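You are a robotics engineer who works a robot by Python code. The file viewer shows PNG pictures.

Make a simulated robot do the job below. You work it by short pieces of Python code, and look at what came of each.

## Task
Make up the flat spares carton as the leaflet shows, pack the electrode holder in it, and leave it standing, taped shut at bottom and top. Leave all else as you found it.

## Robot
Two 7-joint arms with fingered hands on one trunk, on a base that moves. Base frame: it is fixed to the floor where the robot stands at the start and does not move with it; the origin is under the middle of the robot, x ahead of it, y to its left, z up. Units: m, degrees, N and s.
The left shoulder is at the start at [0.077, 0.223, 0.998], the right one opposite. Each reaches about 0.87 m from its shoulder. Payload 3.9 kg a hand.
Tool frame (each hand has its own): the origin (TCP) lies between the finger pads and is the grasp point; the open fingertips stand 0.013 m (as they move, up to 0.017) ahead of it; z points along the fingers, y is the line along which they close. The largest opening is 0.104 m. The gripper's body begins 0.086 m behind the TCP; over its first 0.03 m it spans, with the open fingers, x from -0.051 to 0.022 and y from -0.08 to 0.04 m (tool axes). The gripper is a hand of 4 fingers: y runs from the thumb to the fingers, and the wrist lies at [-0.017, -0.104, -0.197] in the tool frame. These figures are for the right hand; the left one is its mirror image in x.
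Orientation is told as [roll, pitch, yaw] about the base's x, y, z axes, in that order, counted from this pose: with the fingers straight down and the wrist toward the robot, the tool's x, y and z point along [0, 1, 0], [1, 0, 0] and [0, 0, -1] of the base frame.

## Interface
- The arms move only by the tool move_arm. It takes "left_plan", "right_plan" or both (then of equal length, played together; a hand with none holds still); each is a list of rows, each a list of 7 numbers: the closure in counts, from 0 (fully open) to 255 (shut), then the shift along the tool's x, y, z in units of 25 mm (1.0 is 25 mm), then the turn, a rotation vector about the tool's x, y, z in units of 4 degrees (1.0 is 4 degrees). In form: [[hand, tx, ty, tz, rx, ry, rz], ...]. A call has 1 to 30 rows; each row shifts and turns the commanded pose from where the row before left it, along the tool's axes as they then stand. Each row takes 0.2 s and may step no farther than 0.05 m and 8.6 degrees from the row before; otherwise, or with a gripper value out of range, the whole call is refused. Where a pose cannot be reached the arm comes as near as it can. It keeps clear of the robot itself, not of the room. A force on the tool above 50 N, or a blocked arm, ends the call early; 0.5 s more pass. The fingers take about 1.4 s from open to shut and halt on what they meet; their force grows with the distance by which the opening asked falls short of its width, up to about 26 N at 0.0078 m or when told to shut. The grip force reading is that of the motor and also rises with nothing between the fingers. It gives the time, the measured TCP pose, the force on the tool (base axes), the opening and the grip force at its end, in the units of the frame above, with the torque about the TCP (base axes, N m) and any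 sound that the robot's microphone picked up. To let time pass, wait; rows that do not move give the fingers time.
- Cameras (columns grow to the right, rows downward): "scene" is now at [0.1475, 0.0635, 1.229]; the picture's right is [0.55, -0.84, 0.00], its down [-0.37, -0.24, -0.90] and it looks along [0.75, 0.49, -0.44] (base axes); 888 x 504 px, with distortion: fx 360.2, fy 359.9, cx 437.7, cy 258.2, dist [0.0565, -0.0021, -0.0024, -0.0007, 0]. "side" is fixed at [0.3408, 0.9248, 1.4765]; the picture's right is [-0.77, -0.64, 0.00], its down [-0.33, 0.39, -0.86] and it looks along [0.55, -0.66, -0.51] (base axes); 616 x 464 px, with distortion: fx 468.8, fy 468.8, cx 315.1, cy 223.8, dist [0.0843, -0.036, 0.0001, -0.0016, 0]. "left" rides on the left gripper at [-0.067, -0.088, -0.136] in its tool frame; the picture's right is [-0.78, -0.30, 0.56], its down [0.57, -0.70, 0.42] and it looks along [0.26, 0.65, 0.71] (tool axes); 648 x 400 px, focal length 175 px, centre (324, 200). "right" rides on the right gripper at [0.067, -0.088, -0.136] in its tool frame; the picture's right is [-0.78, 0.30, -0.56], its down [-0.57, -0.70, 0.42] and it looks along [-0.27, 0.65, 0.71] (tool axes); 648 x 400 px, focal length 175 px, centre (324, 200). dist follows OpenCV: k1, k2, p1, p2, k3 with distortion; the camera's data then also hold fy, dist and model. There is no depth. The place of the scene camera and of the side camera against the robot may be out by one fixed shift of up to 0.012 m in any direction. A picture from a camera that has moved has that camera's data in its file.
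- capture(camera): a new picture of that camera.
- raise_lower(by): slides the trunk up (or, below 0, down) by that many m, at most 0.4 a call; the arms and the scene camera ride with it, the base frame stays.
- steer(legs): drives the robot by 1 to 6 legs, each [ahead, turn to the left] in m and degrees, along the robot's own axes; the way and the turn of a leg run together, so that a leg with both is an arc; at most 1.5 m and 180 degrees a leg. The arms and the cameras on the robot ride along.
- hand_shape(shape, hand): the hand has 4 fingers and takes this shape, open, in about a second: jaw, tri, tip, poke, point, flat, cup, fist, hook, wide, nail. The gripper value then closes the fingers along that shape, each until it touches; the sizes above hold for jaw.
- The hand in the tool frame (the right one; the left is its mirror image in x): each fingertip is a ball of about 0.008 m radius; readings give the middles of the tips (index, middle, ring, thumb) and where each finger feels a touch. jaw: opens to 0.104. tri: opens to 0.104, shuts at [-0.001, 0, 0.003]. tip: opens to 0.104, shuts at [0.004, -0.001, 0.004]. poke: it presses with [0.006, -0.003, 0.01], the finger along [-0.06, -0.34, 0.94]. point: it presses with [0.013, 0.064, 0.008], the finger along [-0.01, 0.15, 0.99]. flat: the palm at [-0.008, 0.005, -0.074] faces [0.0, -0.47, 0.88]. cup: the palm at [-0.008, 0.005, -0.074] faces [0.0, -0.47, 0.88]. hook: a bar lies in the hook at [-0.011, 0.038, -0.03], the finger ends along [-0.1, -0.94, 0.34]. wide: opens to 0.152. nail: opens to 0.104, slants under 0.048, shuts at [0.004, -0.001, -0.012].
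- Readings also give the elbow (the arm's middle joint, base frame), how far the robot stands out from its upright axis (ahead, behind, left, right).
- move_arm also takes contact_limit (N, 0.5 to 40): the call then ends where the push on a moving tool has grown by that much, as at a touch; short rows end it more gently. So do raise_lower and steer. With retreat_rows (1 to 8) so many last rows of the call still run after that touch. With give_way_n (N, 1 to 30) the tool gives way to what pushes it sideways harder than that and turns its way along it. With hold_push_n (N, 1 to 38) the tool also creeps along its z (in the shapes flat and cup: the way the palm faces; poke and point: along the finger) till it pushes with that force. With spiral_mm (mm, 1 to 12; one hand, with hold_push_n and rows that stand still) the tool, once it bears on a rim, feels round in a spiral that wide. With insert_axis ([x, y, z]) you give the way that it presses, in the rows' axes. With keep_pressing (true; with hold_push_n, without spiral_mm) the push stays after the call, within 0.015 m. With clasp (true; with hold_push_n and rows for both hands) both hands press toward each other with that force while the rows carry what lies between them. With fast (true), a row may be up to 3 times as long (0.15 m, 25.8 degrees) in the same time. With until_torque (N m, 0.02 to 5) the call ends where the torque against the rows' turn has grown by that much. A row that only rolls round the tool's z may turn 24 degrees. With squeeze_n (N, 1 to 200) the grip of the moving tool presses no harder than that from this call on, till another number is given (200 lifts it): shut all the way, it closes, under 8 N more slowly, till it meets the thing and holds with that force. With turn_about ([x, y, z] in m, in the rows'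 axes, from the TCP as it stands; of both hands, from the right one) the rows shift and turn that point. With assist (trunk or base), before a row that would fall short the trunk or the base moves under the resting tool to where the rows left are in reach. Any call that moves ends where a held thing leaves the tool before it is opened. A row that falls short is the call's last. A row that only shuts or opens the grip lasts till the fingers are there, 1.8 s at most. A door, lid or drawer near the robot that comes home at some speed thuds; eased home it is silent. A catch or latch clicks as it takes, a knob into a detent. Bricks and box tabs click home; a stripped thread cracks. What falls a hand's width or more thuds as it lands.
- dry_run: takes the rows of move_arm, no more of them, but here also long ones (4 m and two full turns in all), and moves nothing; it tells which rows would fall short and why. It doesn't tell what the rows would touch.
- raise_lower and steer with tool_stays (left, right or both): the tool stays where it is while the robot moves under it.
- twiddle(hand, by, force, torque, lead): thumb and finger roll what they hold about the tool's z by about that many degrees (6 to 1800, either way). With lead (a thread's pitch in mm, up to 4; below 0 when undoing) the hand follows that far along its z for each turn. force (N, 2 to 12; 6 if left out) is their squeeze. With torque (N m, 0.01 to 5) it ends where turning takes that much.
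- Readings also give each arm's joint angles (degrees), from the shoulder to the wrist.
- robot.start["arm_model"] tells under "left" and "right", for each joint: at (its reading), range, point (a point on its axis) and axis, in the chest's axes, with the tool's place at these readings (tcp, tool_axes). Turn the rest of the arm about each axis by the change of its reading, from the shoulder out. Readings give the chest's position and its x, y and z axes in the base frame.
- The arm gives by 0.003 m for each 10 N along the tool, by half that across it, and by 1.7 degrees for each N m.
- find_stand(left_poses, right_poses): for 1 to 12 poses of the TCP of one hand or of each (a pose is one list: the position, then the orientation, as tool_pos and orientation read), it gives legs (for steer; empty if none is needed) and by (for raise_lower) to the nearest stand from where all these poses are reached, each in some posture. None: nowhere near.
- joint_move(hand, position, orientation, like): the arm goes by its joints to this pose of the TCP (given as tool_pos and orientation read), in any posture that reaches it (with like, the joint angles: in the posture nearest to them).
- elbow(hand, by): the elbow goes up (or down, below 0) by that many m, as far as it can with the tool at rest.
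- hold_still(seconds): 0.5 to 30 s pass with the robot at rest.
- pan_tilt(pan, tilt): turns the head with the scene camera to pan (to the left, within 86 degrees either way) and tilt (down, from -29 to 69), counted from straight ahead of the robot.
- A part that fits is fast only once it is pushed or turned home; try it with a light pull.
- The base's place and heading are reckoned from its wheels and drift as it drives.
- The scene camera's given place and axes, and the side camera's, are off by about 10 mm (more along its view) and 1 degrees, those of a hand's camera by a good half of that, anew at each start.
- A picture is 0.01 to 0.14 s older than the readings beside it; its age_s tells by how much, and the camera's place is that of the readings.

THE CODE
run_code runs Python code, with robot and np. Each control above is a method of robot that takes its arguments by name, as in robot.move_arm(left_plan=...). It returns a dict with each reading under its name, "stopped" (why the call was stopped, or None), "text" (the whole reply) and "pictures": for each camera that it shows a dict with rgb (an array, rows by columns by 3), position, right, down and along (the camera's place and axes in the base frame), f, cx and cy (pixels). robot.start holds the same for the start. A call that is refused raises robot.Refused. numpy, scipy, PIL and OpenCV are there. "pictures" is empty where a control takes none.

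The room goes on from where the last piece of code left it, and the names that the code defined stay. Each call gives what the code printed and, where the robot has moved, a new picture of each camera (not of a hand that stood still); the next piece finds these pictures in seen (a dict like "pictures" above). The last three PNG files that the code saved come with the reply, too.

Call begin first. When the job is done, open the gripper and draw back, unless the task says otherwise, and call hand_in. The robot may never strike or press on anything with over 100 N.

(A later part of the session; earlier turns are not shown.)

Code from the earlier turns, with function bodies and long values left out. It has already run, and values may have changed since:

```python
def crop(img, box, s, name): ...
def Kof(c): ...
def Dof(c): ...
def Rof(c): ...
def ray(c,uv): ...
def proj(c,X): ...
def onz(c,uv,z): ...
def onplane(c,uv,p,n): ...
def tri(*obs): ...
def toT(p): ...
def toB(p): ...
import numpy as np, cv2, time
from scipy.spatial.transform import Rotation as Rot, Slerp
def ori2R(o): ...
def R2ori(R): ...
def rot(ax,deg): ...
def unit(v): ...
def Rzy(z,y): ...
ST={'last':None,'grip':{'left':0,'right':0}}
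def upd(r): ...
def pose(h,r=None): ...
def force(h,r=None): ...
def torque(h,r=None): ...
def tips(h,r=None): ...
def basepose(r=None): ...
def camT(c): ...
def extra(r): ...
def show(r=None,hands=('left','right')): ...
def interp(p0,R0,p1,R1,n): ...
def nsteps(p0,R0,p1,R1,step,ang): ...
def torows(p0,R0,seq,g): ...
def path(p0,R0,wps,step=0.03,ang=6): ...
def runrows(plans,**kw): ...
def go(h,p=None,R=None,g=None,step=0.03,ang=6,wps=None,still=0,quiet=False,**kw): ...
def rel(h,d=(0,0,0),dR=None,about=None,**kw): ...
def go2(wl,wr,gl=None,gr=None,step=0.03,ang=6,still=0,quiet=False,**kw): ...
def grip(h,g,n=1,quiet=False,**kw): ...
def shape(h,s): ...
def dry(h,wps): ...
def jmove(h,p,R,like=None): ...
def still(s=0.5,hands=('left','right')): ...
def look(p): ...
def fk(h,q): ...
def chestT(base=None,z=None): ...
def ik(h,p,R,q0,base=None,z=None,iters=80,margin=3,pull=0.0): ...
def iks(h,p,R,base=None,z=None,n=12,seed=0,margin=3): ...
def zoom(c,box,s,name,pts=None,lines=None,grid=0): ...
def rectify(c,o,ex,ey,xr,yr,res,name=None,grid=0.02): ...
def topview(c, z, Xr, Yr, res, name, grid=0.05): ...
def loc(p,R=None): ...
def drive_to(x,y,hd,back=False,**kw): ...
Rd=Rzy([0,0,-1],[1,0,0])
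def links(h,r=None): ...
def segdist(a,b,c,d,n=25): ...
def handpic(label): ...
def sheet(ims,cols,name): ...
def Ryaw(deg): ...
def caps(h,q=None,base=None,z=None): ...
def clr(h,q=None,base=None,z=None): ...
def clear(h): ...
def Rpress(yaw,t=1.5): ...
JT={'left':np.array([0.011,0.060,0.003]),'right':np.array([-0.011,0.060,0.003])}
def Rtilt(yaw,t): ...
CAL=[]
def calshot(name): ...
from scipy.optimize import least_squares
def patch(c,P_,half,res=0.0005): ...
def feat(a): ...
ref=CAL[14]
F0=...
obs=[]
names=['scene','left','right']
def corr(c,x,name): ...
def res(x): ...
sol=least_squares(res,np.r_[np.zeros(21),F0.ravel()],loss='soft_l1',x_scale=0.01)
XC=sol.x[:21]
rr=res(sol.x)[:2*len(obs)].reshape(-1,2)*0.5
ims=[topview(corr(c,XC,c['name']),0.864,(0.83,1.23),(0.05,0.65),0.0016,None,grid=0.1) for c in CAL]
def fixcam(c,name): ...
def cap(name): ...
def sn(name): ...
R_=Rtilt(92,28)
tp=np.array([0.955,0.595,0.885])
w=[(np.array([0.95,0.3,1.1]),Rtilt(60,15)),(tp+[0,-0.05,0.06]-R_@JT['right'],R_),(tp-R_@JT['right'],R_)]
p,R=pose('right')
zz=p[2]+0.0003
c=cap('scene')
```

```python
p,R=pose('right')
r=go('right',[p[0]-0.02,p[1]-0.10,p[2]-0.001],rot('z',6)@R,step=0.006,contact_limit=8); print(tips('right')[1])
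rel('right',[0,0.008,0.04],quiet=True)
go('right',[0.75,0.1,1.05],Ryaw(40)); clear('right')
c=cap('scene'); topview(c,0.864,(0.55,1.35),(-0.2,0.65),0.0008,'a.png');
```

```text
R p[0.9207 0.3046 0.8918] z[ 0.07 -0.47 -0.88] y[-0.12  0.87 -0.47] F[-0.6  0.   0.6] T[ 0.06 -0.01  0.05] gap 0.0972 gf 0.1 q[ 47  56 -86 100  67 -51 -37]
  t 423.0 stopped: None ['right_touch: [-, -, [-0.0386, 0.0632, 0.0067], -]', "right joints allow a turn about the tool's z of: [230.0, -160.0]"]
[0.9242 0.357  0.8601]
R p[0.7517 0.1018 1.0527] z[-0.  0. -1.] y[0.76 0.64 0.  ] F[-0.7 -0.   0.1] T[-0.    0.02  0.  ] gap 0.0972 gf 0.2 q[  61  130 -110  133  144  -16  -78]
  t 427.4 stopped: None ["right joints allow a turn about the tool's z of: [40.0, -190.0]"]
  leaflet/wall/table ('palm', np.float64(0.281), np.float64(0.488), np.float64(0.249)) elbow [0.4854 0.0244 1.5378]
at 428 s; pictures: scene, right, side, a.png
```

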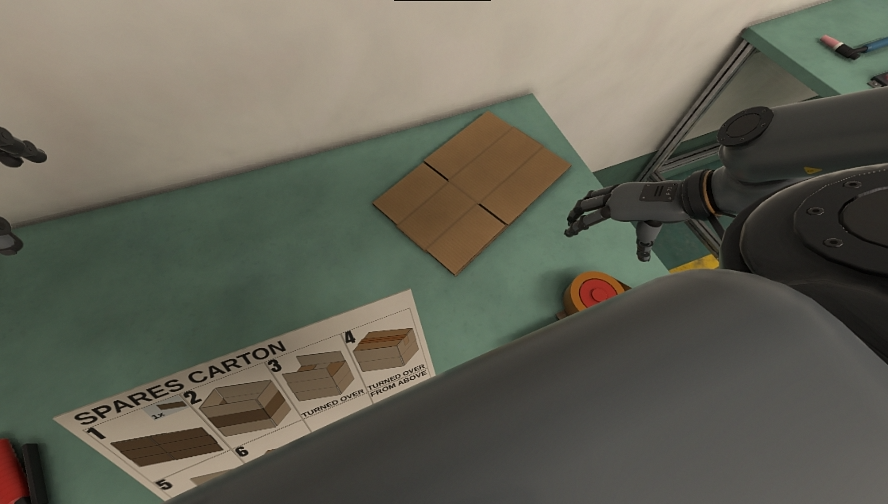

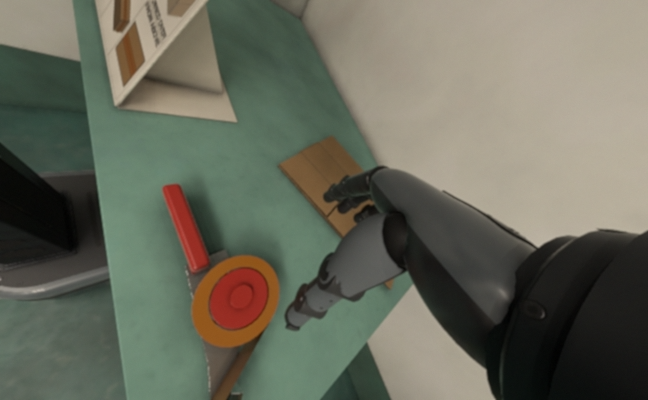

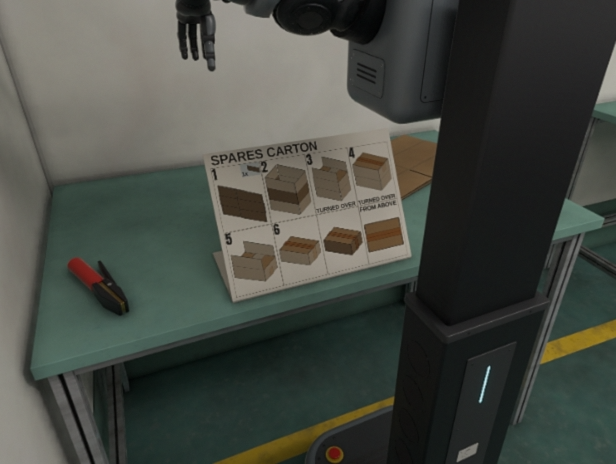

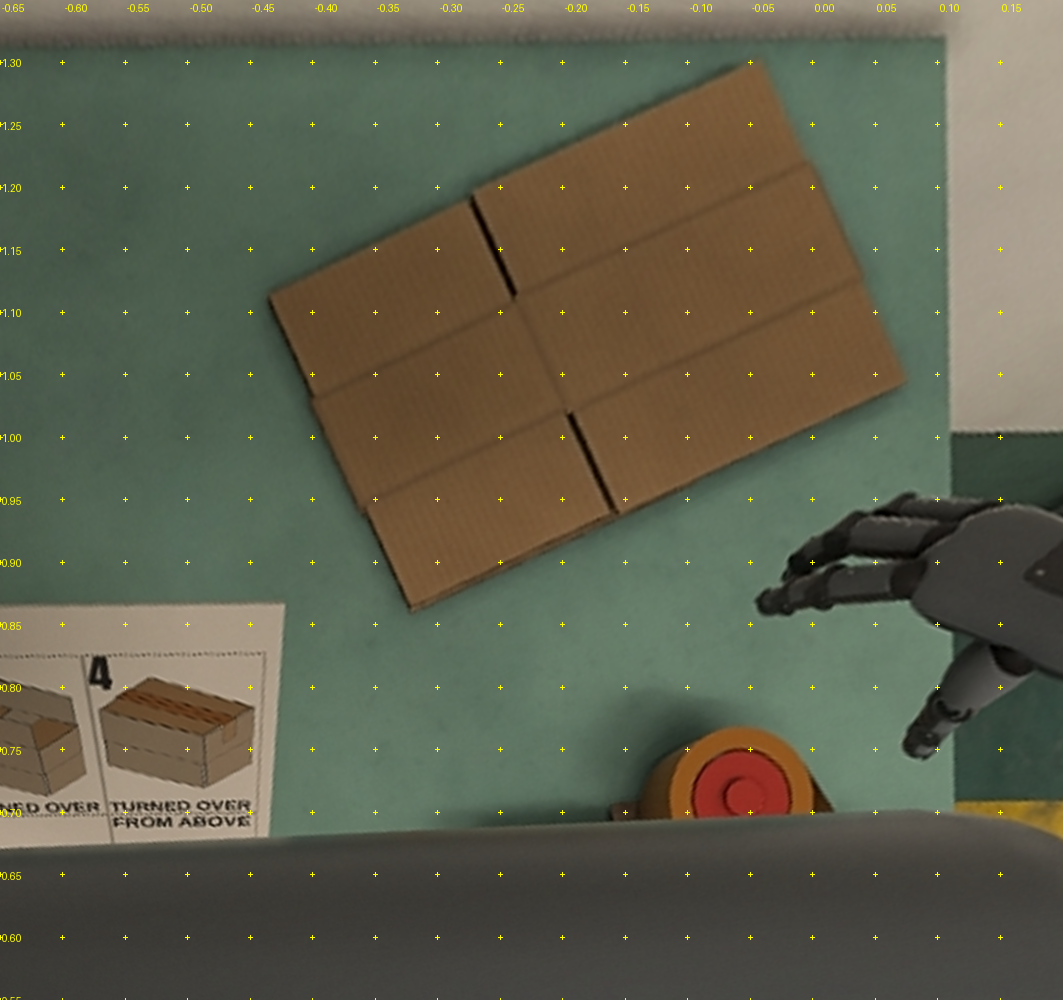

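```python
def find_hub(c,guess,z=0.909):
    im=np.asarray(rectify(c,[guess[0],guess[1],z],[0,-1,0],[1,0,0],(-0.08,0.08),(-0.08,0.08),0.0005,None,grid=0)).astype('f4')
    m=((im[...,0]>2.0*im[...,1])&(im[...,0]>60)).astype('u1'); m=cv2.morphologyEx(m,cv2.MORPH_OPEN,np.ones((5,5)))
    n,lab,st,ce=cv2.connectedComponentsWithStats(m); k=1+np.argmin(np.linalg.norm(ce[1:]-160,axis=1)+1e3*(st[1:,4]<3000))
    return np.array([guess[0]+0.08-ce[k][1]*0.0005,guess[1]+0.08-ce[k][0]*0.0005]), np.sqrt(st[k,4]/np.pi)*0.0005
c=cap('right'); hb,rad=find_hub(c,[0.705,0.085],0.905); print(hb,rad)
topview(c,0.905,(0.55,0.85),(-0.1,0.35),0.0005,'a.png',grid=0.02);
shape('right','wide')
Rp=Ryaw(45); pg=np.r_[hb,0.888]+Rp@np.array([0.005,0.002,0])
go('right',pg+[0,0,0.06],Rp,g=20); 
r=go('right',pg,Rp,step=0.008,contact_limit=4)
r=grip('right',255,n=2,squeeze_n=200)
```

```text
[0.7027 0.0813] 0.03731016898585777
R p[0.7148 0.0901 0.9811] z[-0.  0. -1.] y[ 0.73  0.68 -0.  ] F[-0.   0.1 -0.2] T[0.01 0.03 0.02] gap 0.1421 gf 0.1 q[  88  122 -146  119  162  -17 -108]
  t 434.2 stopped: None ['right hand out of reach, approached as far as the arm can: row 3 (row 3: joint 3, 5 at its end (1 is at the shoulder); short by 0.007 m and 0.0 degrees)', "right joints allow a turn about the tool's z of: [10.0, -210.0]"]
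R p[0.7154 0.0899 0.9798] z[-0.01 -0.01 -1.  ] y[ 0.73  0.68 -0.01] F[-0.  -0.4 -0.6] T[-0.01 -0.05  0.03] gap 0.1421 gf 0.0 q[  87  122 -146  120  162  -16 -108]
  t 434.7 stopped: None ['right hand out of reach, approached as far as the arm can: row 1 (row 1: joint 3, 5 at its end (1 is at the shoulder); short by 0.007 m and 0.0 degrees)', "right joints allow a turn about the tool's z of: [10.0, -210.0]"]
R p[0.7153 0.0899 0.98  ] z[-0.01 -0.01 -1.  ] y[ 0.73  0.68 -0.01] F[0.7 0.  0.8] T[-0.01 -0.02  0.03] gap 0.0002 gf 25.2 q[  87  122 -146  120  162  -16 -108]
  t 440.4 stopped: None ['left_mean force: [0.01, -0.1, -0.03]', 'right_mean force: [-0.03, -0.01, 0.02]', "right joints allow a turn about the tool's z of: [10.0, -210.0]"]
at 440 s; pictures: scene, right, side, a.png
```

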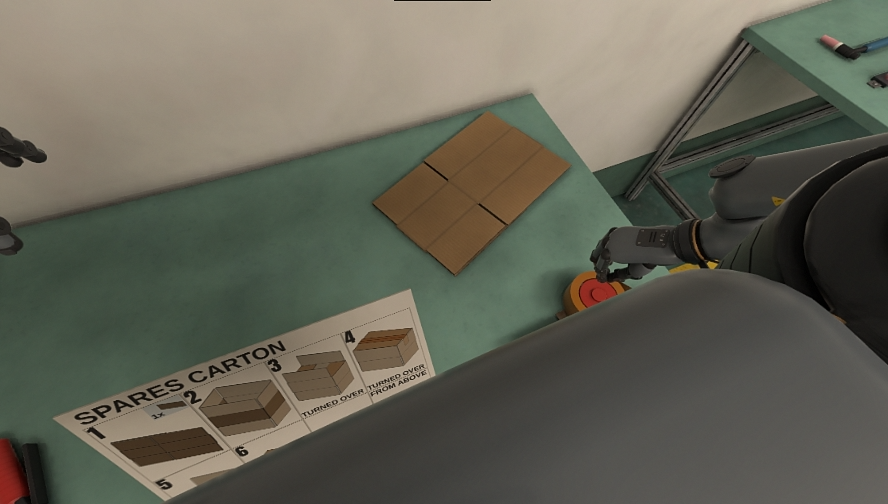

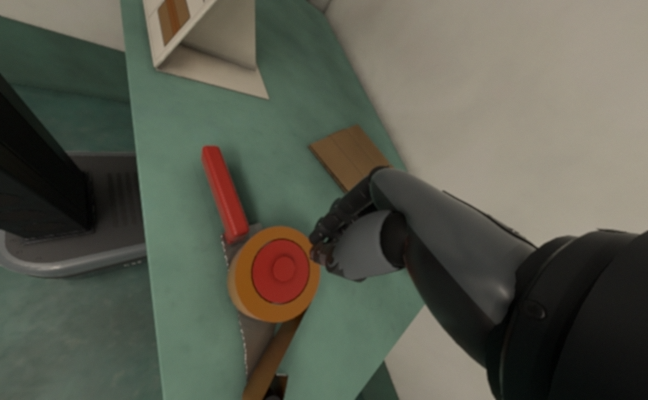

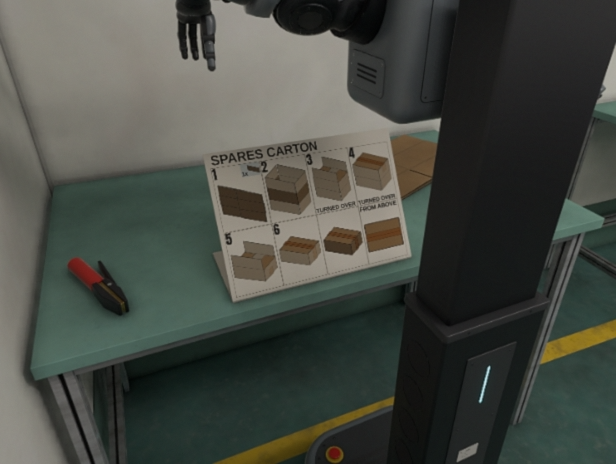

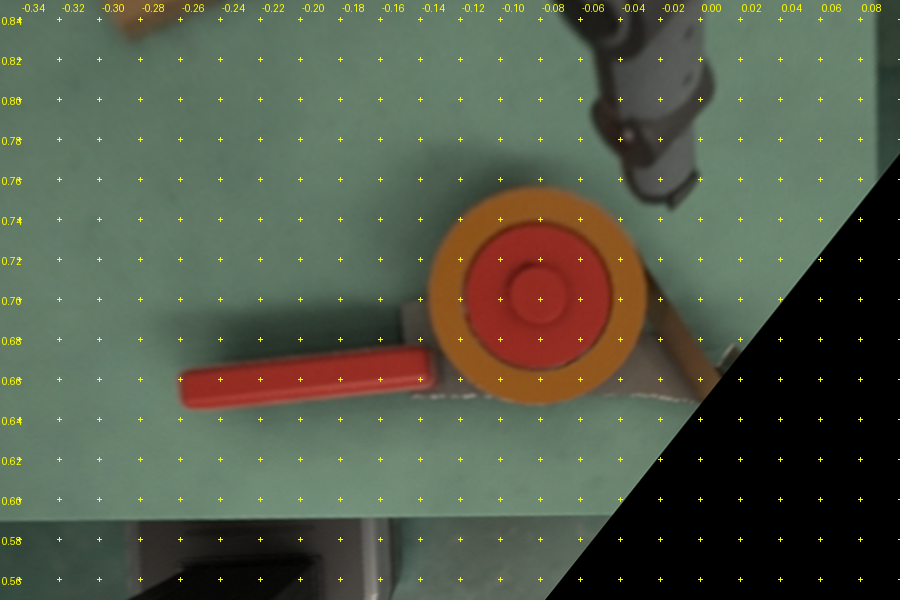

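```python
class Short(Exception): pass
def runrows(plans,soft=False,**kw):
    n=len(next(iter(plans.values())))
    for i in range(0,n,30):
        r=upd(robot.move_arm(**{h+'_plan':v[i:i+30] for h,v in plans.items()},**kw))
        for h,v in plans.items(): ST['grip'][h]=v[i:i+30][-1][0]
        if 'out of reach' in r['text'] and not soft:
            show(r); raise Short('fell short')
        if r['stopped']: break
    return r
def elb(h,by):
    r=upd(robot.elbow(hand=h,by=by)); print('elbow',links(h)[1],np.round(r[h+'_joint angles']),extra(r)); return r
grip('right',20,quiet=True)
go('right',[0.76,0.1,1.02],Rp)
elb('right',-0.25); clear('right')
print(dry('right',[(pg+[0,0,0.06],Rp),(pg,Rp)]))
```

```text
R p[0.7587 0.0998 1.0205] z[-0. -0. -1.] y[ 0.71  0.71 -0.  ] F[0.6 0.1 0.1] T[0.   0.04 0.  ] gap 0.1392 gf 0.1 q[  72  122 -122  126  147  -18  -87]
  t 442.5 stopped: None ["right joints allow a turn about the tool's z of: [40.0, -200.0]"]
elbow [0.4771 0.0121 1.4882] [  95.  129. -144.  127.  124.  -21.  -71.] ['right hand out of reach, approached as far as the arm can: row 1']
  leaflet/wall/table ('palm', np.float64(0.282), np.float64(0.481), np.float64(0.215)) elbow [0.4771 0.0121 1.4882]
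right hand would fall short: row 1, 2 (row 1: joint 3, 5 at its end (1 is at the shoulder); short by 0.044 m and 0.0 degrees; another posture of the arm reaches the last pose; with assist the robot looks for a place from which the rows are in reach)
right fingertips at the last pose, as now bent (base frame): [[0.73, -0.215, 0.896], [0.738, -0.239, 0.895], [0.746, -0.264, 0.898], [0.585, -0.275, 0.897]]
at 444 s; pictures: scene, right, side
```

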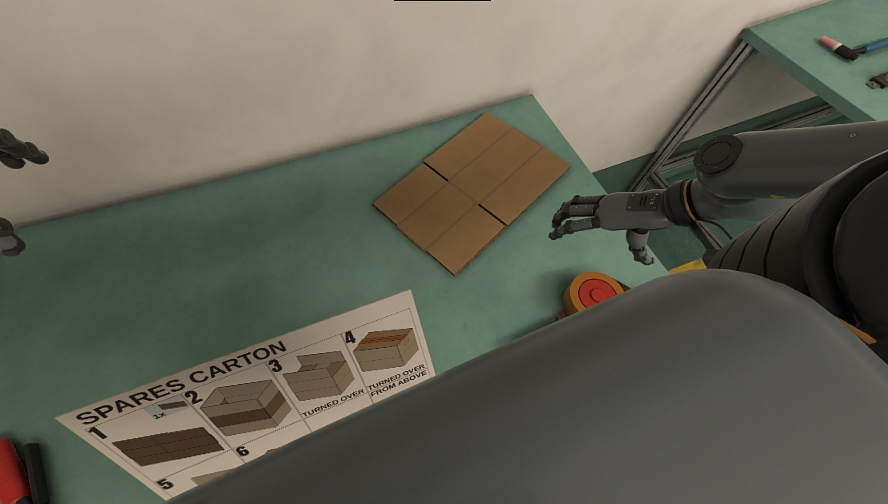

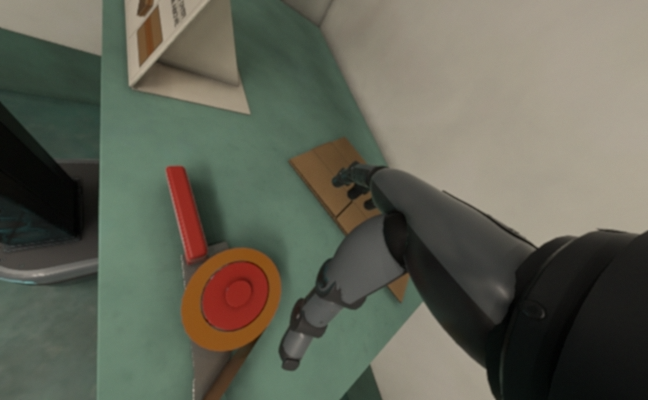

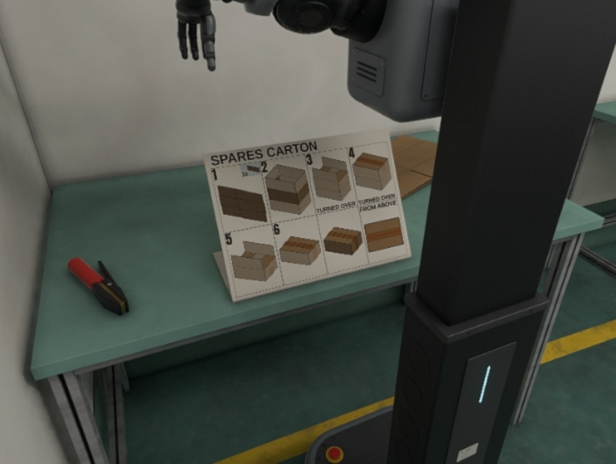

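```python
s=iks('right',pg,Rp,n=25)
for m,q,pts in s[:8]: print(round(m),q.round(),pts[3])
s=iks('right',[0.85,0.1,1.08],Rp,n=25)
for m,q,pts in s[:8]: print(round(m),q.round(),pts[3])
```

```text
33 [-14.  96. -65. 111.  56.  19.  -9.] [ 0.5349 -0.0103  1.4206]
29 [-37.  12.  27. 111.  64. -75. -79.] [0.3723 0.2103 1.1804]
28 [-32.   5.  33. 111.  58. -82. -83.] [0.3944 0.2424 1.1609]
26 [-31.   3.  34. 111.  57. -84. -84.] [0.4006 0.2496 1.1569]
24 [-42.  22.  21. 111.  71. -66. -76.] [0.3554 0.1699 1.2086]
24 [-42.  82. -31. 102.   5.  18.  31.] [ 0.462  -0.0013  1.3843]
23 [-43.  33.  17.  89. -89.  57.  83.] [0.3584 0.127  1.2349]
22 [-44.  27.  18. 111.  74. -61. -74.] [0.3511 0.1488 1.2248]
26 [ 19. 119. -74. 118.   6.  22.  61.] [0.5511 0.014  1.5316]
20 [-25.  39.  26. 124.  74. -81. -42.] [0.4491 0.0883 1.2133]
20 [-22.  34.  27. 124.  70. -86. -44.] [0.4584 0.1077 1.1935]
20 [-24.  38.  26. 124.  73. -82. -42.] [0.4507 0.0919 1.2094]
20 [-24.  38.  26. 124.  73. -81. -42.] [0.45   0.0902 1.2112]
19 [-47.  84.  14. 103. -56.  40. 108.] [ 0.4727 -0.0053  1.4103]
18 [  94.  122. -129.  124.  123.  -27.  -55.] [0.5164 0.0065 1.5002]
16 [-13.  20.  32. 124.  60. -99. -49.] [0.4958 0.1657 1.1514]
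at 444 s; pictures: none, as the robot has not moved
```

```python
go('right',[0.85,0.1,1.08],Rp,quiet=True)
jmove('right',[0.85,0.1,1.08],Rp,like=[-25,39,26,124,74,-81,-42]); clear('right')
t=dry('right',[(pg+[0,0,0.06],Rp),(pg,Rp)]); print(t)
if 'every row' in t:
    go('right',pg+[0,0,0.06],Rp,g=20); 
    r=go('right',pg,Rp,step=0.008,contact_limit=4)
    if not r['stopped']: r=grip('right',255,n=2,squeeze_n=200)
```

```text
R p[0.8509 0.0988 1.08  ] z[-0.    0.01 -1.  ] y[0.7  0.71 0.  ] F[0.8 0.2 0.3] T[-0.01  0.   -0.02] gap 0.1392 gf 0.1 q[-24  40  26 124  74 -80 -43]
  leaflet/wall/table ('palm', np.float64(0.306), np.float64(0.391), np.float64(0.277)) elbow [0.4508 0.085  1.2177]
every row is in reach
right fingertips at the last pose, as now bent (base frame): [[0.728, -0.216, 0.897], [0.737, -0.24, 0.896], [0.744, -0.265, 0.899], [0.583, -0.275, 0.898]]
R p[0.7011 0.0868 0.9494] z[-0. -0. -1.] y[ 0.71  0.7  -0.01] F[-0.9 -0.4  0.2] T[-0.   -0.01  0.  ] gap 0.1392 gf 0.1 q[-46  26  24 121  74 -69 -68]
  t 451.4 stopped: None ["right joints allow a turn about the tool's z of: [50.0, -190.0]"]
R p[0.6993 0.0859 0.8864] z[ 0.01  0.   -1.  ] y[0.71 0.71 0.01] F[-0.3 -0.1 -0.3] T[-0.03  0.01 -0.05] gap 0.1392 gf 0.0 q[-42  24  20 111  72 -65 -76]
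  t 454.3 stopped: None ["right joints allow a turn about the tool's z of: [50.0, -240.0]"]
R p[0.6998 0.0853 0.8885] z[-0.01 -0.02 -1.  ] y[ 0.71  0.71 -0.02] F[-1.4 -0.2  5.4] T[-0.44  0.4   0.07] gap 0.0907 gf 26.0 q[-42  24  20 111  71 -65 -75]
  t 457.0 stopped: None ['left_mean force: [-0.08, 0.14, -0.06]', 'right_mean force: [0.58, 0.43, 1.12]', 'right_touch: [[0.0112, 0.0494, -0.0156], [-0.0099, 0.0521, 0.0032], [-0.0313, 0.047, -0.0002], [0.0005, -0.054, -0.0156]]', "right joints allow a turn about the tool's z of: [50.0, -240.0]"]
at 457 s; pictures: scene, right, side
```

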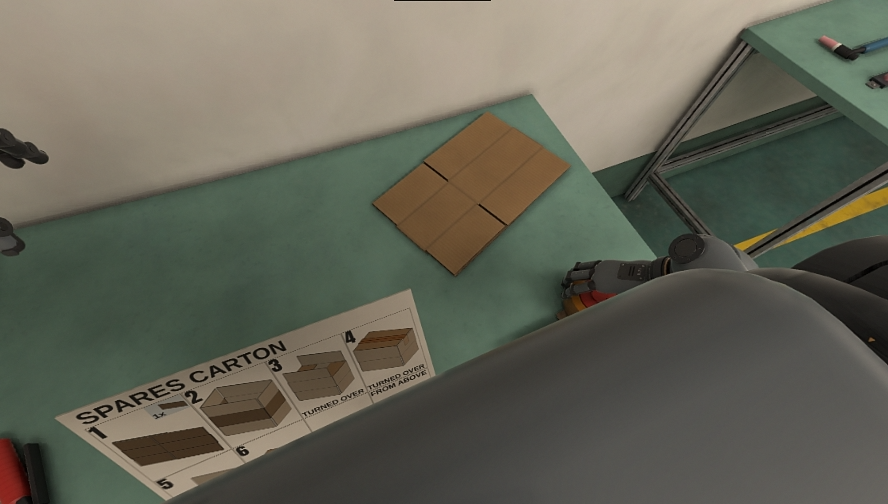

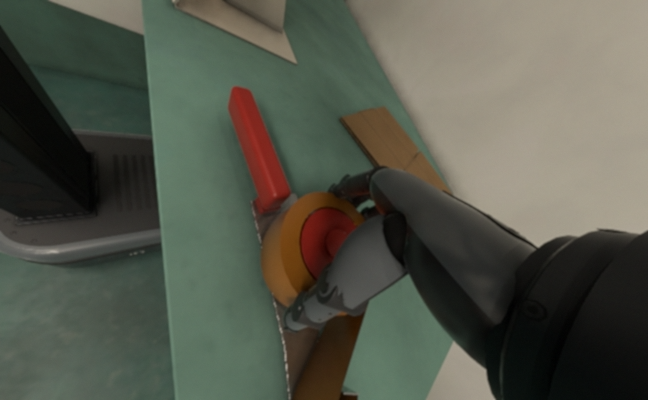

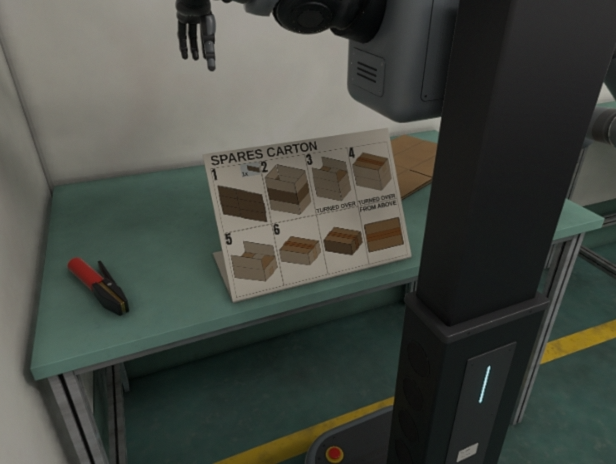

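```python
rel('right',[0,0,0.045],step=0.01,quiet=True)
go('right',[0.97,0.2,0.935],Ryaw(45),step=0.025); clear('right')
go('right',[1.0,0.42,0.935],Ryaw(50),step=0.025); clear('right')
if clr('right')[1]<0.11: elb('right',0.1); clear('right')
go('right',[1.0,0.5,0.935],Ryaw(50),step=0.025); clear('right')
```

```text
R p[0.9712 0.2009 0.9362] z[ 0. -0. -1.] y[0.71 0.71 0.  ] F[-0.4 -0.7 -3.8] T[-0.03 -0.04  0.01] gap 0.0908 gf 25.6 q[ -1  26   0  97  51 -67 -44]
  t 461.5 stopped: None ['right_touch: [[0.0107, 0.0493, -0.0159], [-0.0106, 0.0532, 0.0037], [-0.0307, 0.0473, 0.0012], [0.0001, -0.053, -0.0131]]', "right joints allow a turn about the tool's z of: [80.0, -160.0]"]
  leaflet/wall/table ('fore', np.float64(0.226), np.float64(0.27), np.float64(0.133)) elbow [0.562  0.1542 1.1557]
R p[1.0021 0.4183 0.934 ] z[-0.  0. -1.] y[0.65 0.76 0.  ] F[-0.1  0.3 -3.6] T[-0.06 -0.02  0.01] gap 0.0911 gf 26.6 q[  9  13 -22  93  31 -62 -26]
  t 463.9 stopped: None ['right_touch: [[0.011, 0.049, -0.016], [-0.01, 0.0529, 0.0043], [-0.0313, 0.0468, 0.0008], [0.0005, -0.0542, -0.0131]]', "right joints allow a turn about the tool's z of: [50.0, -120.0]"]
  leaflet/wall/table ('fore', np.float64(0.074), np.float64(0.242), np.float64(0.13)) elbow [0.6116 0.2313 1.1396]
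elbow [0.6958 0.1102 1.2401] [ 30.  46. -61.  96.  44. -37.   9.] ['right_touch: [[0.0114, 0.0484, -0.0162], [-0.0102, 0.0528, 0.0044], [-0.0315, 0.048, 0.0013], [-0.0003, -0.0529, -0.013]]']
  leaflet/wall/table ('fore', np.float64(0.111), np.float64(0.241), np.float64(0.131)) elbow [0.6958 0.1102 1.2401]
R p[1.0013 0.5004 0.9349] z[-0. -0. -1.] y[ 0.64  0.77 -0.  ] F[ 0.1 -0.3 -4.3] T[-0.04  0.01 -0.01] gap 0.0911 gf 25.6 q[ 32  34 -62  91  36 -42  15]
  t 466.9 stopped: None ['right_touch: [[0.0116, 0.0493, -0.0159], [-0.0101, 0.0528, 0.0049], [-0.0312, 0.048, 0.0002], [0.0001, -0.0531, -0.0132]]', "right joints allow a turn about the tool's z of: [100.0, -90.0]"]
  leaflet/wall/table ('fore', np.float64(0.071), np.float64(0.244), np.float64(0.131)) elbow [0.7126 0.1628 1.2142]
at 467 s; pictures: scene, right, side
```

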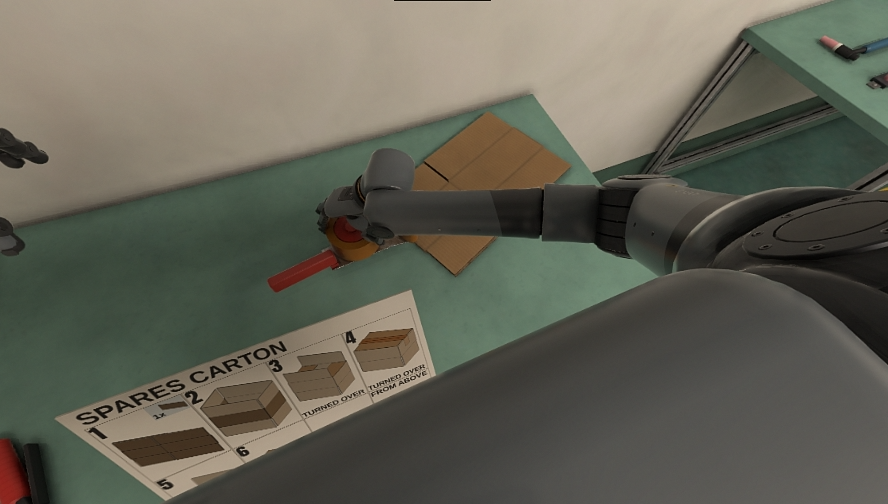

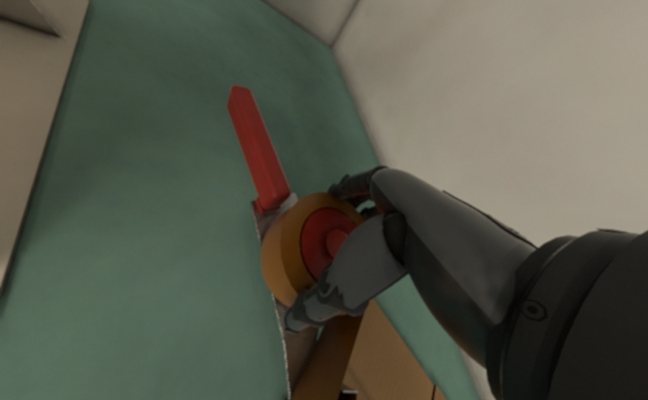

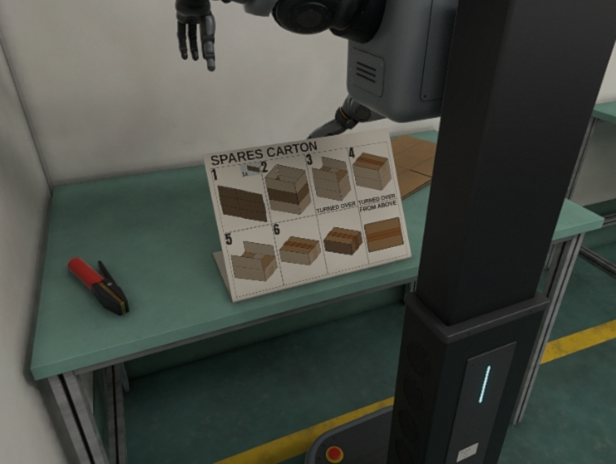

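```python
elb('right',0.05)
go('right',[1.0,0.56,0.91],Ryaw(52),step=0.015); clear('right')
r=rel('right',[0,0,-0.035],step=0.003,contact_limit=5); clear('right')
rel('right',[0,0,-0.002],quiet=True)
grip('right',10)
rel('right',[0,0,0.07],quiet=True)
go('right',[0.98,0.3,1.05],Ryaw(35)); clear('right')
shape('right','jaw')
c=cap('scene'); print(find_hub(c,[1.0,0.56],0.905)); topview(c,0.864,(0.55,1.35),(-0.2,0.8),0.0008,'a.png');
```

```text
elbow [0.7546 0.151  1.2664] [ 45.  41. -81.  92.  36. -32.  32.] ['right_touch: [[0.0106, 0.0482, -0.0162], [-0.0093, 0.0529, 0.0039], [-0.0318, 0.0482, 0.0016], [-0.0001, -0.0532, -0.0127]]']
R p[1.     0.5598 0.9121] z[ 0. -0. -1.] y[0.62 0.79 0.  ] F[-0.1  0.4 -4.2] T[-0.06 -0.03  0.  ] gap 0.0911 gf 26.6 q[ 46  29 -82  81  34 -32  32]
  t 469.7 stopped: None ['right_touch: [[0.0111, 0.0488, -0.0154], [-0.0109, 0.053, 0.0036], [-0.0305, 0.0479, 0.0013], [-0.001, -0.0533, -0.013]]', "right joints allow a turn about the tool's z of: [100.0, -10.0]"]
  leaflet/wall/table ('fore', np.float64(0.064), np.float64(0.246), np.float64(0.107)) elbow [0.7627 0.204  1.2433]
R p[0.9987 0.5591 0.8915] z[-0.   -0.01 -1.  ] y[ 0.62  0.79 -0.01] F[ 0.9 -0.1 -1.7] T[-0.21  0.    0.01] gap 0.0911 gf 25.8 q[ 46  28 -83  78  33 -30  32]
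  t 472.2 stopped: stopped in row 10 (right hand): the force on the tool changed by as much as was asked; the commanded pose now lies on the row's line, as far along as the tool got ['right_touch: [[0.011, 0.0488, -0.0148], [-0.0093, 0.0538, 0.004], [-0.031, 0.0488, 0.0006], [-0.0003, -0.053, -0.0134]]', "right joints allow a turn about the tool's z of: [90.0, -10.0]", "stopped in row 10 (right hand): the force on the tool changed by as much as was asked; the commanded pose now lies on the row's line, as far along as the tool got"]
  leaflet/wall/table ('fore', np.float64(0.063), np.float64(0.247), np.float64(0.087)) elbow [0.7613 0.212  1.2377]
R p[0.9984 0.5586 0.89  ] z[-0.   -0.01 -1.  ] y[ 0.62  0.79 -0.01] F[-0.5  0.9  0.5] T[ 0.01  0.02 -0.02] gap 0.1481 gf 0.0 q[ 46  27 -83  77  33 -30  32]
  t 475.0 stopped: None ['left_mean force: [0.13, -0.09, 0.03]', 'right_mean force: [-0.04, 0.05, 0.08]', "right joints allow a turn about the tool's z of: [90.0, -10.0]"]
R p[0.981  0.2991 1.0477] z[ 0.    0.01 -1.  ] y[0.82 0.58 0.01] F[ 0.   0.1 -0.5] T[ 0.01 -0.03  0.  ] gap 0.1482 gf 0.1 q[ 38  81 -70 120  44 -30  37]
  t 478.6 stopped: None ["right joints allow a turn about the tool's z of: [140.0, -10.0]"]
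  leaflet/wall/table ('cam', np.float64(0.156), np.float64(0.259), np.float64(0.244)) elbow [0.6607 0.0177 1.3842]
(array([1.0031, 0.5536]), np.float64(0.0375652406211419))
at 480 s; pictures: scene, right, side, a.png
```

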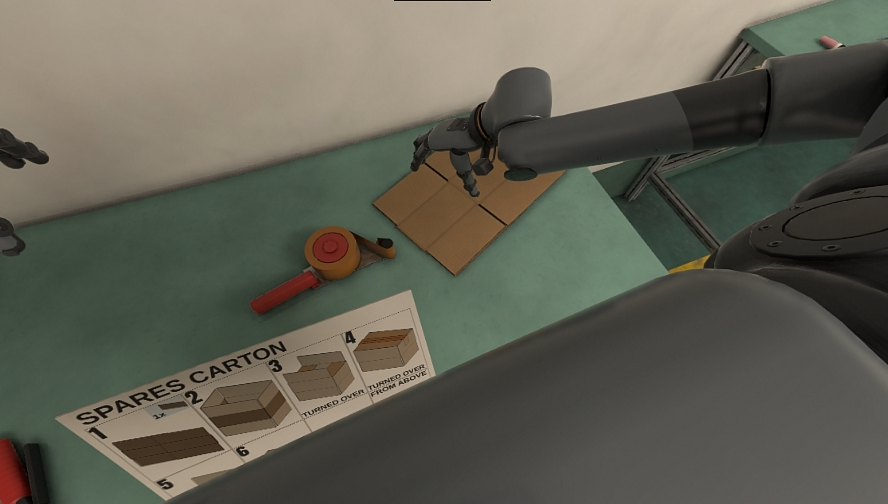

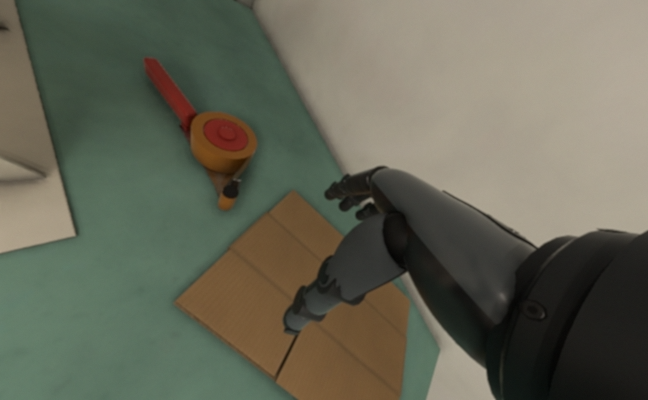

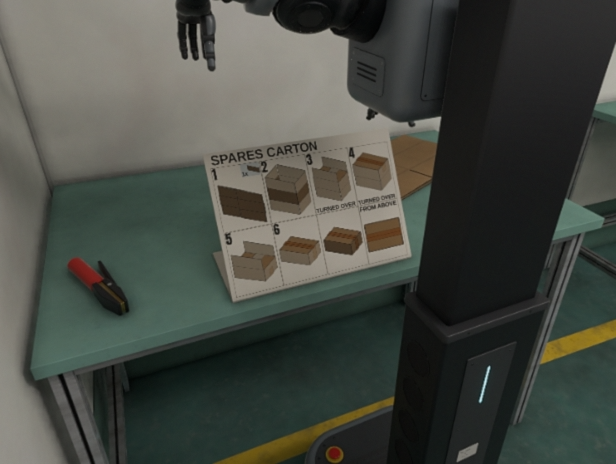

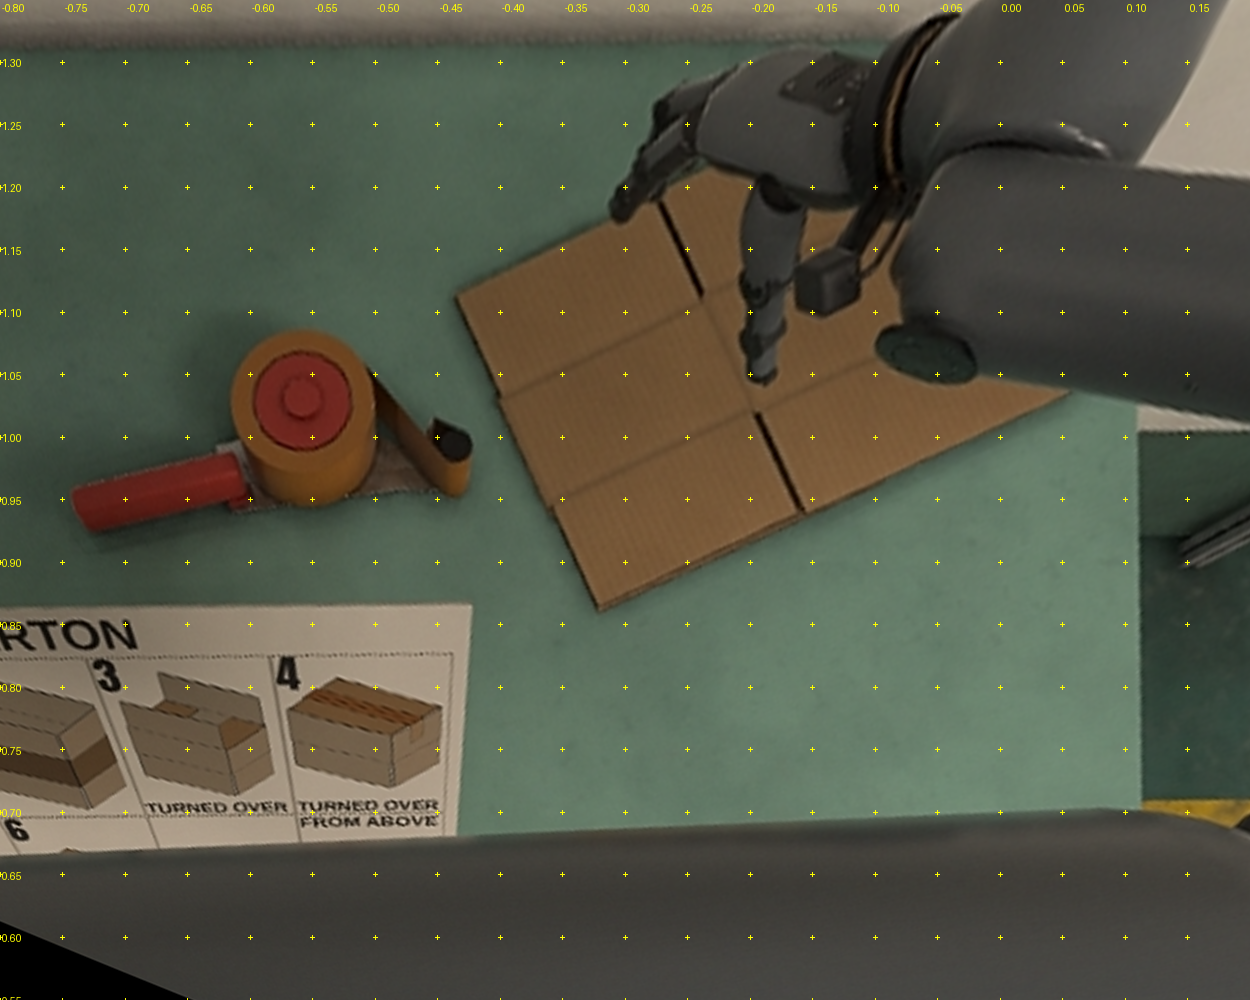

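```python
go('left',[0.93,0.82,1.38],Rd,quiet=True)
go('right',[1.0,0.2,1.16],Ryaw(25),quiet=True)
r=upd(robot.raise_lower(by=-0.15)); clear('left'); clear('right')
f=np.array([np.cos(np.radians(25)),np.sin(np.radians(25)),0]); l=np.array([-f[1],f[0],0]); up=np.array([0,0,1.])
R_=Rtilt(25,12); tp=np.array([1.205,0.238,0.885])+0.02*f
w=[(tp+[0,0,0.03]-R_@JT['right'],R_),(tp-R_@JT['right'],R_)]
t=dry('right',w+[(tp-0.025*up-R_@JT['right'],R_),(tp-0.025*up-0.27*f-R_@JT['right'],R_)]); print(t)
if 'every row' in t:
    for a in w: go('right',*a,quiet=True)
    r=rel('right',[0,0,-0.04],step=0.002,contact_limit=3); print(tips('right')); clear('right')
```

```text
leaflet/wall/table ('upper', np.float64(0.211), np.float64(0.156), np.float64(0.365)) elbow [0.5049 0.9894 1.3915]
  leaflet/wall/table ('cam', np.float64(0.224), np.float64(0.237), np.float64(0.208)) elbow [0.6137 0.0054 1.3284]
every row is in reach
right fingertips at the last pose, as now bent (base frame): [[0.925, -0.319, 0.859], [0.924, -0.342, 0.858], [0.924, -0.366, 0.861], [0.809, -0.323, 0.886]]
R p[1.1671 0.2311 0.8742] z[-0.19 -0.09 -0.98] y[ 0.89  0.41 -0.21] F[0.8 0.6 0.3] T[-0.   -0.04 -0.01] gap 0.0957 gf 0.1 q[ 60  49 -71  60  83 -47   0]
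  t 493.7 stopped: stopped in row 14 (right hand): the force on the tool changed by as much as was asked; the commanded pose now lies on the row's line, as far along as the tool got ['right_touch: [-, [-0.0108, 0.063, 0.0116], -, -]', "right joints allow a turn about the tool's z of: [90.0, -20.0]", "stopped in row 14 (right hand): the force on the tool changed by as much as was asked; the commanded pose now lies on the row's line, as far along as the tool got"]
[[1.2143 0.2662 0.8593]
 [1.2249 0.2458 0.8579]
 [1.2346 0.2234 0.8613]
 [1.1133 0.2074 0.8853]]
  leaflet/wall/table ('upper', np.float64(0.201), np.float64(0.056), np.float64(0.064)) elbow [0.788  0.1363 1.198 ]
at 494 s; pictures: scene, right, left, side
```

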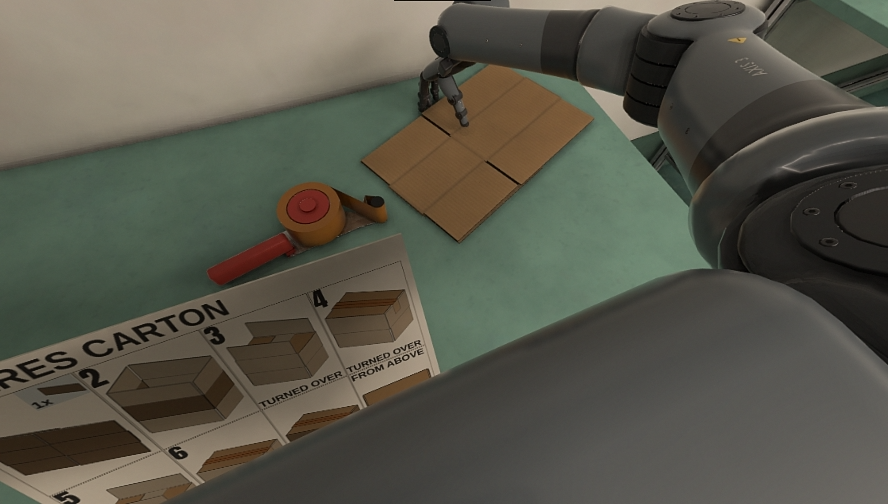

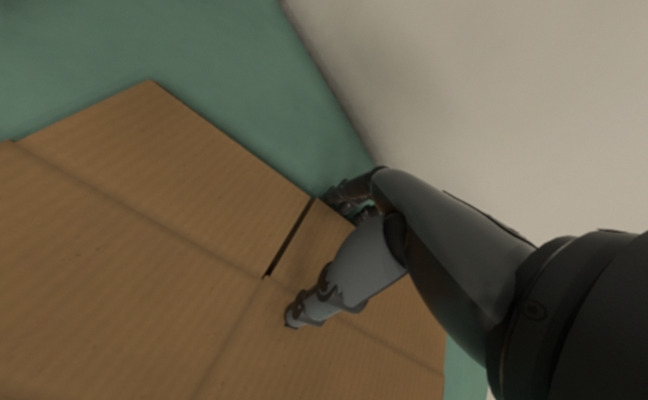

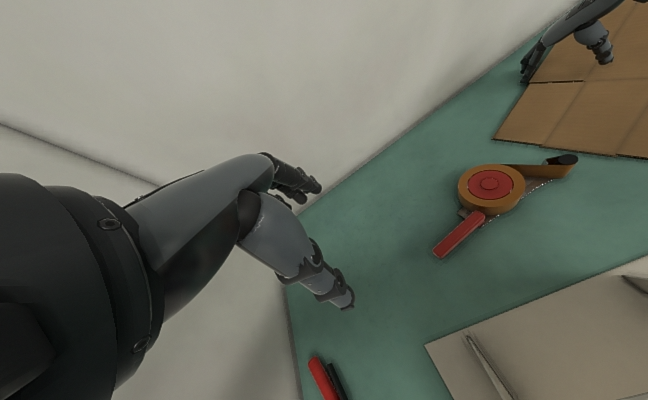

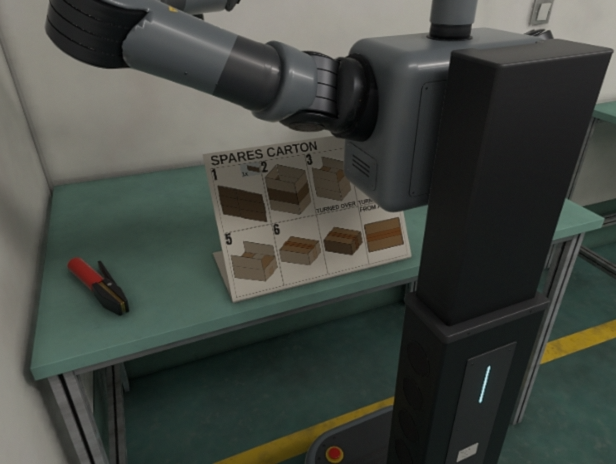

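```python
p,R=pose('right'); p=p+[0,0,0.0005]
for k in range(1,3):
    r=go('right',p-0.07*k*f,R,step=0.006,contact_limit=8); print(tips('right')[1]); clear('right')
    if r['stopped']: break
c=cap('scene'); topview(c,0.864,(0.55,1.35),(-0.2,0.6),0.0008,'a.png');
```

```text
R p[1.1025 0.2026 0.876 ] z[-0.19 -0.09 -0.98] y[ 0.89  0.41 -0.21] F[ 0.1  0.9 -0.2] T[-0.   -0.04  0.02] gap 0.0952 gf 0.0 q[ 52  64 -70  83  77 -44   9]
  t 499.3 stopped: None ['right_touch: [[0.0121, 0.0516, 0.0013], [-0.0116, 0.052, 0.005], -, -]', "right joints allow a turn about the tool's z of: [130.0, -50.0]"]
[1.1603 0.2174 0.8597]
  leaflet/wall/table ('upper', np.float64(0.228), np.float64(0.12), np.float64(0.064)) elbow [0.7381 0.0715 1.2128]
R p[1.0404 0.1718 0.8748] z[-0.18 -0.09 -0.98] y[ 0.89  0.41 -0.2 ] F[1.1 0.1 2.1] T[ 0.07 -0.17  0.02] gap 0.0932 gf 0.0 q[ 46  77 -72  98  74 -39  14]
  t 502.9 stopped: None ['right_touch: [-, [-0.011, 0.0613, 0.0113], -, -]', "right joints allow a turn about the tool's z of: [160.0, -80.0]"]
[1.0982 0.1868 0.8588]
  leaflet/wall/table ('upper', np.float64(0.233), np.float64(0.183), np.float64(0.062)) elbow [0.6896 0.0314 1.2373]
at 504 s; pictures: scene, right, side, a.png
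```

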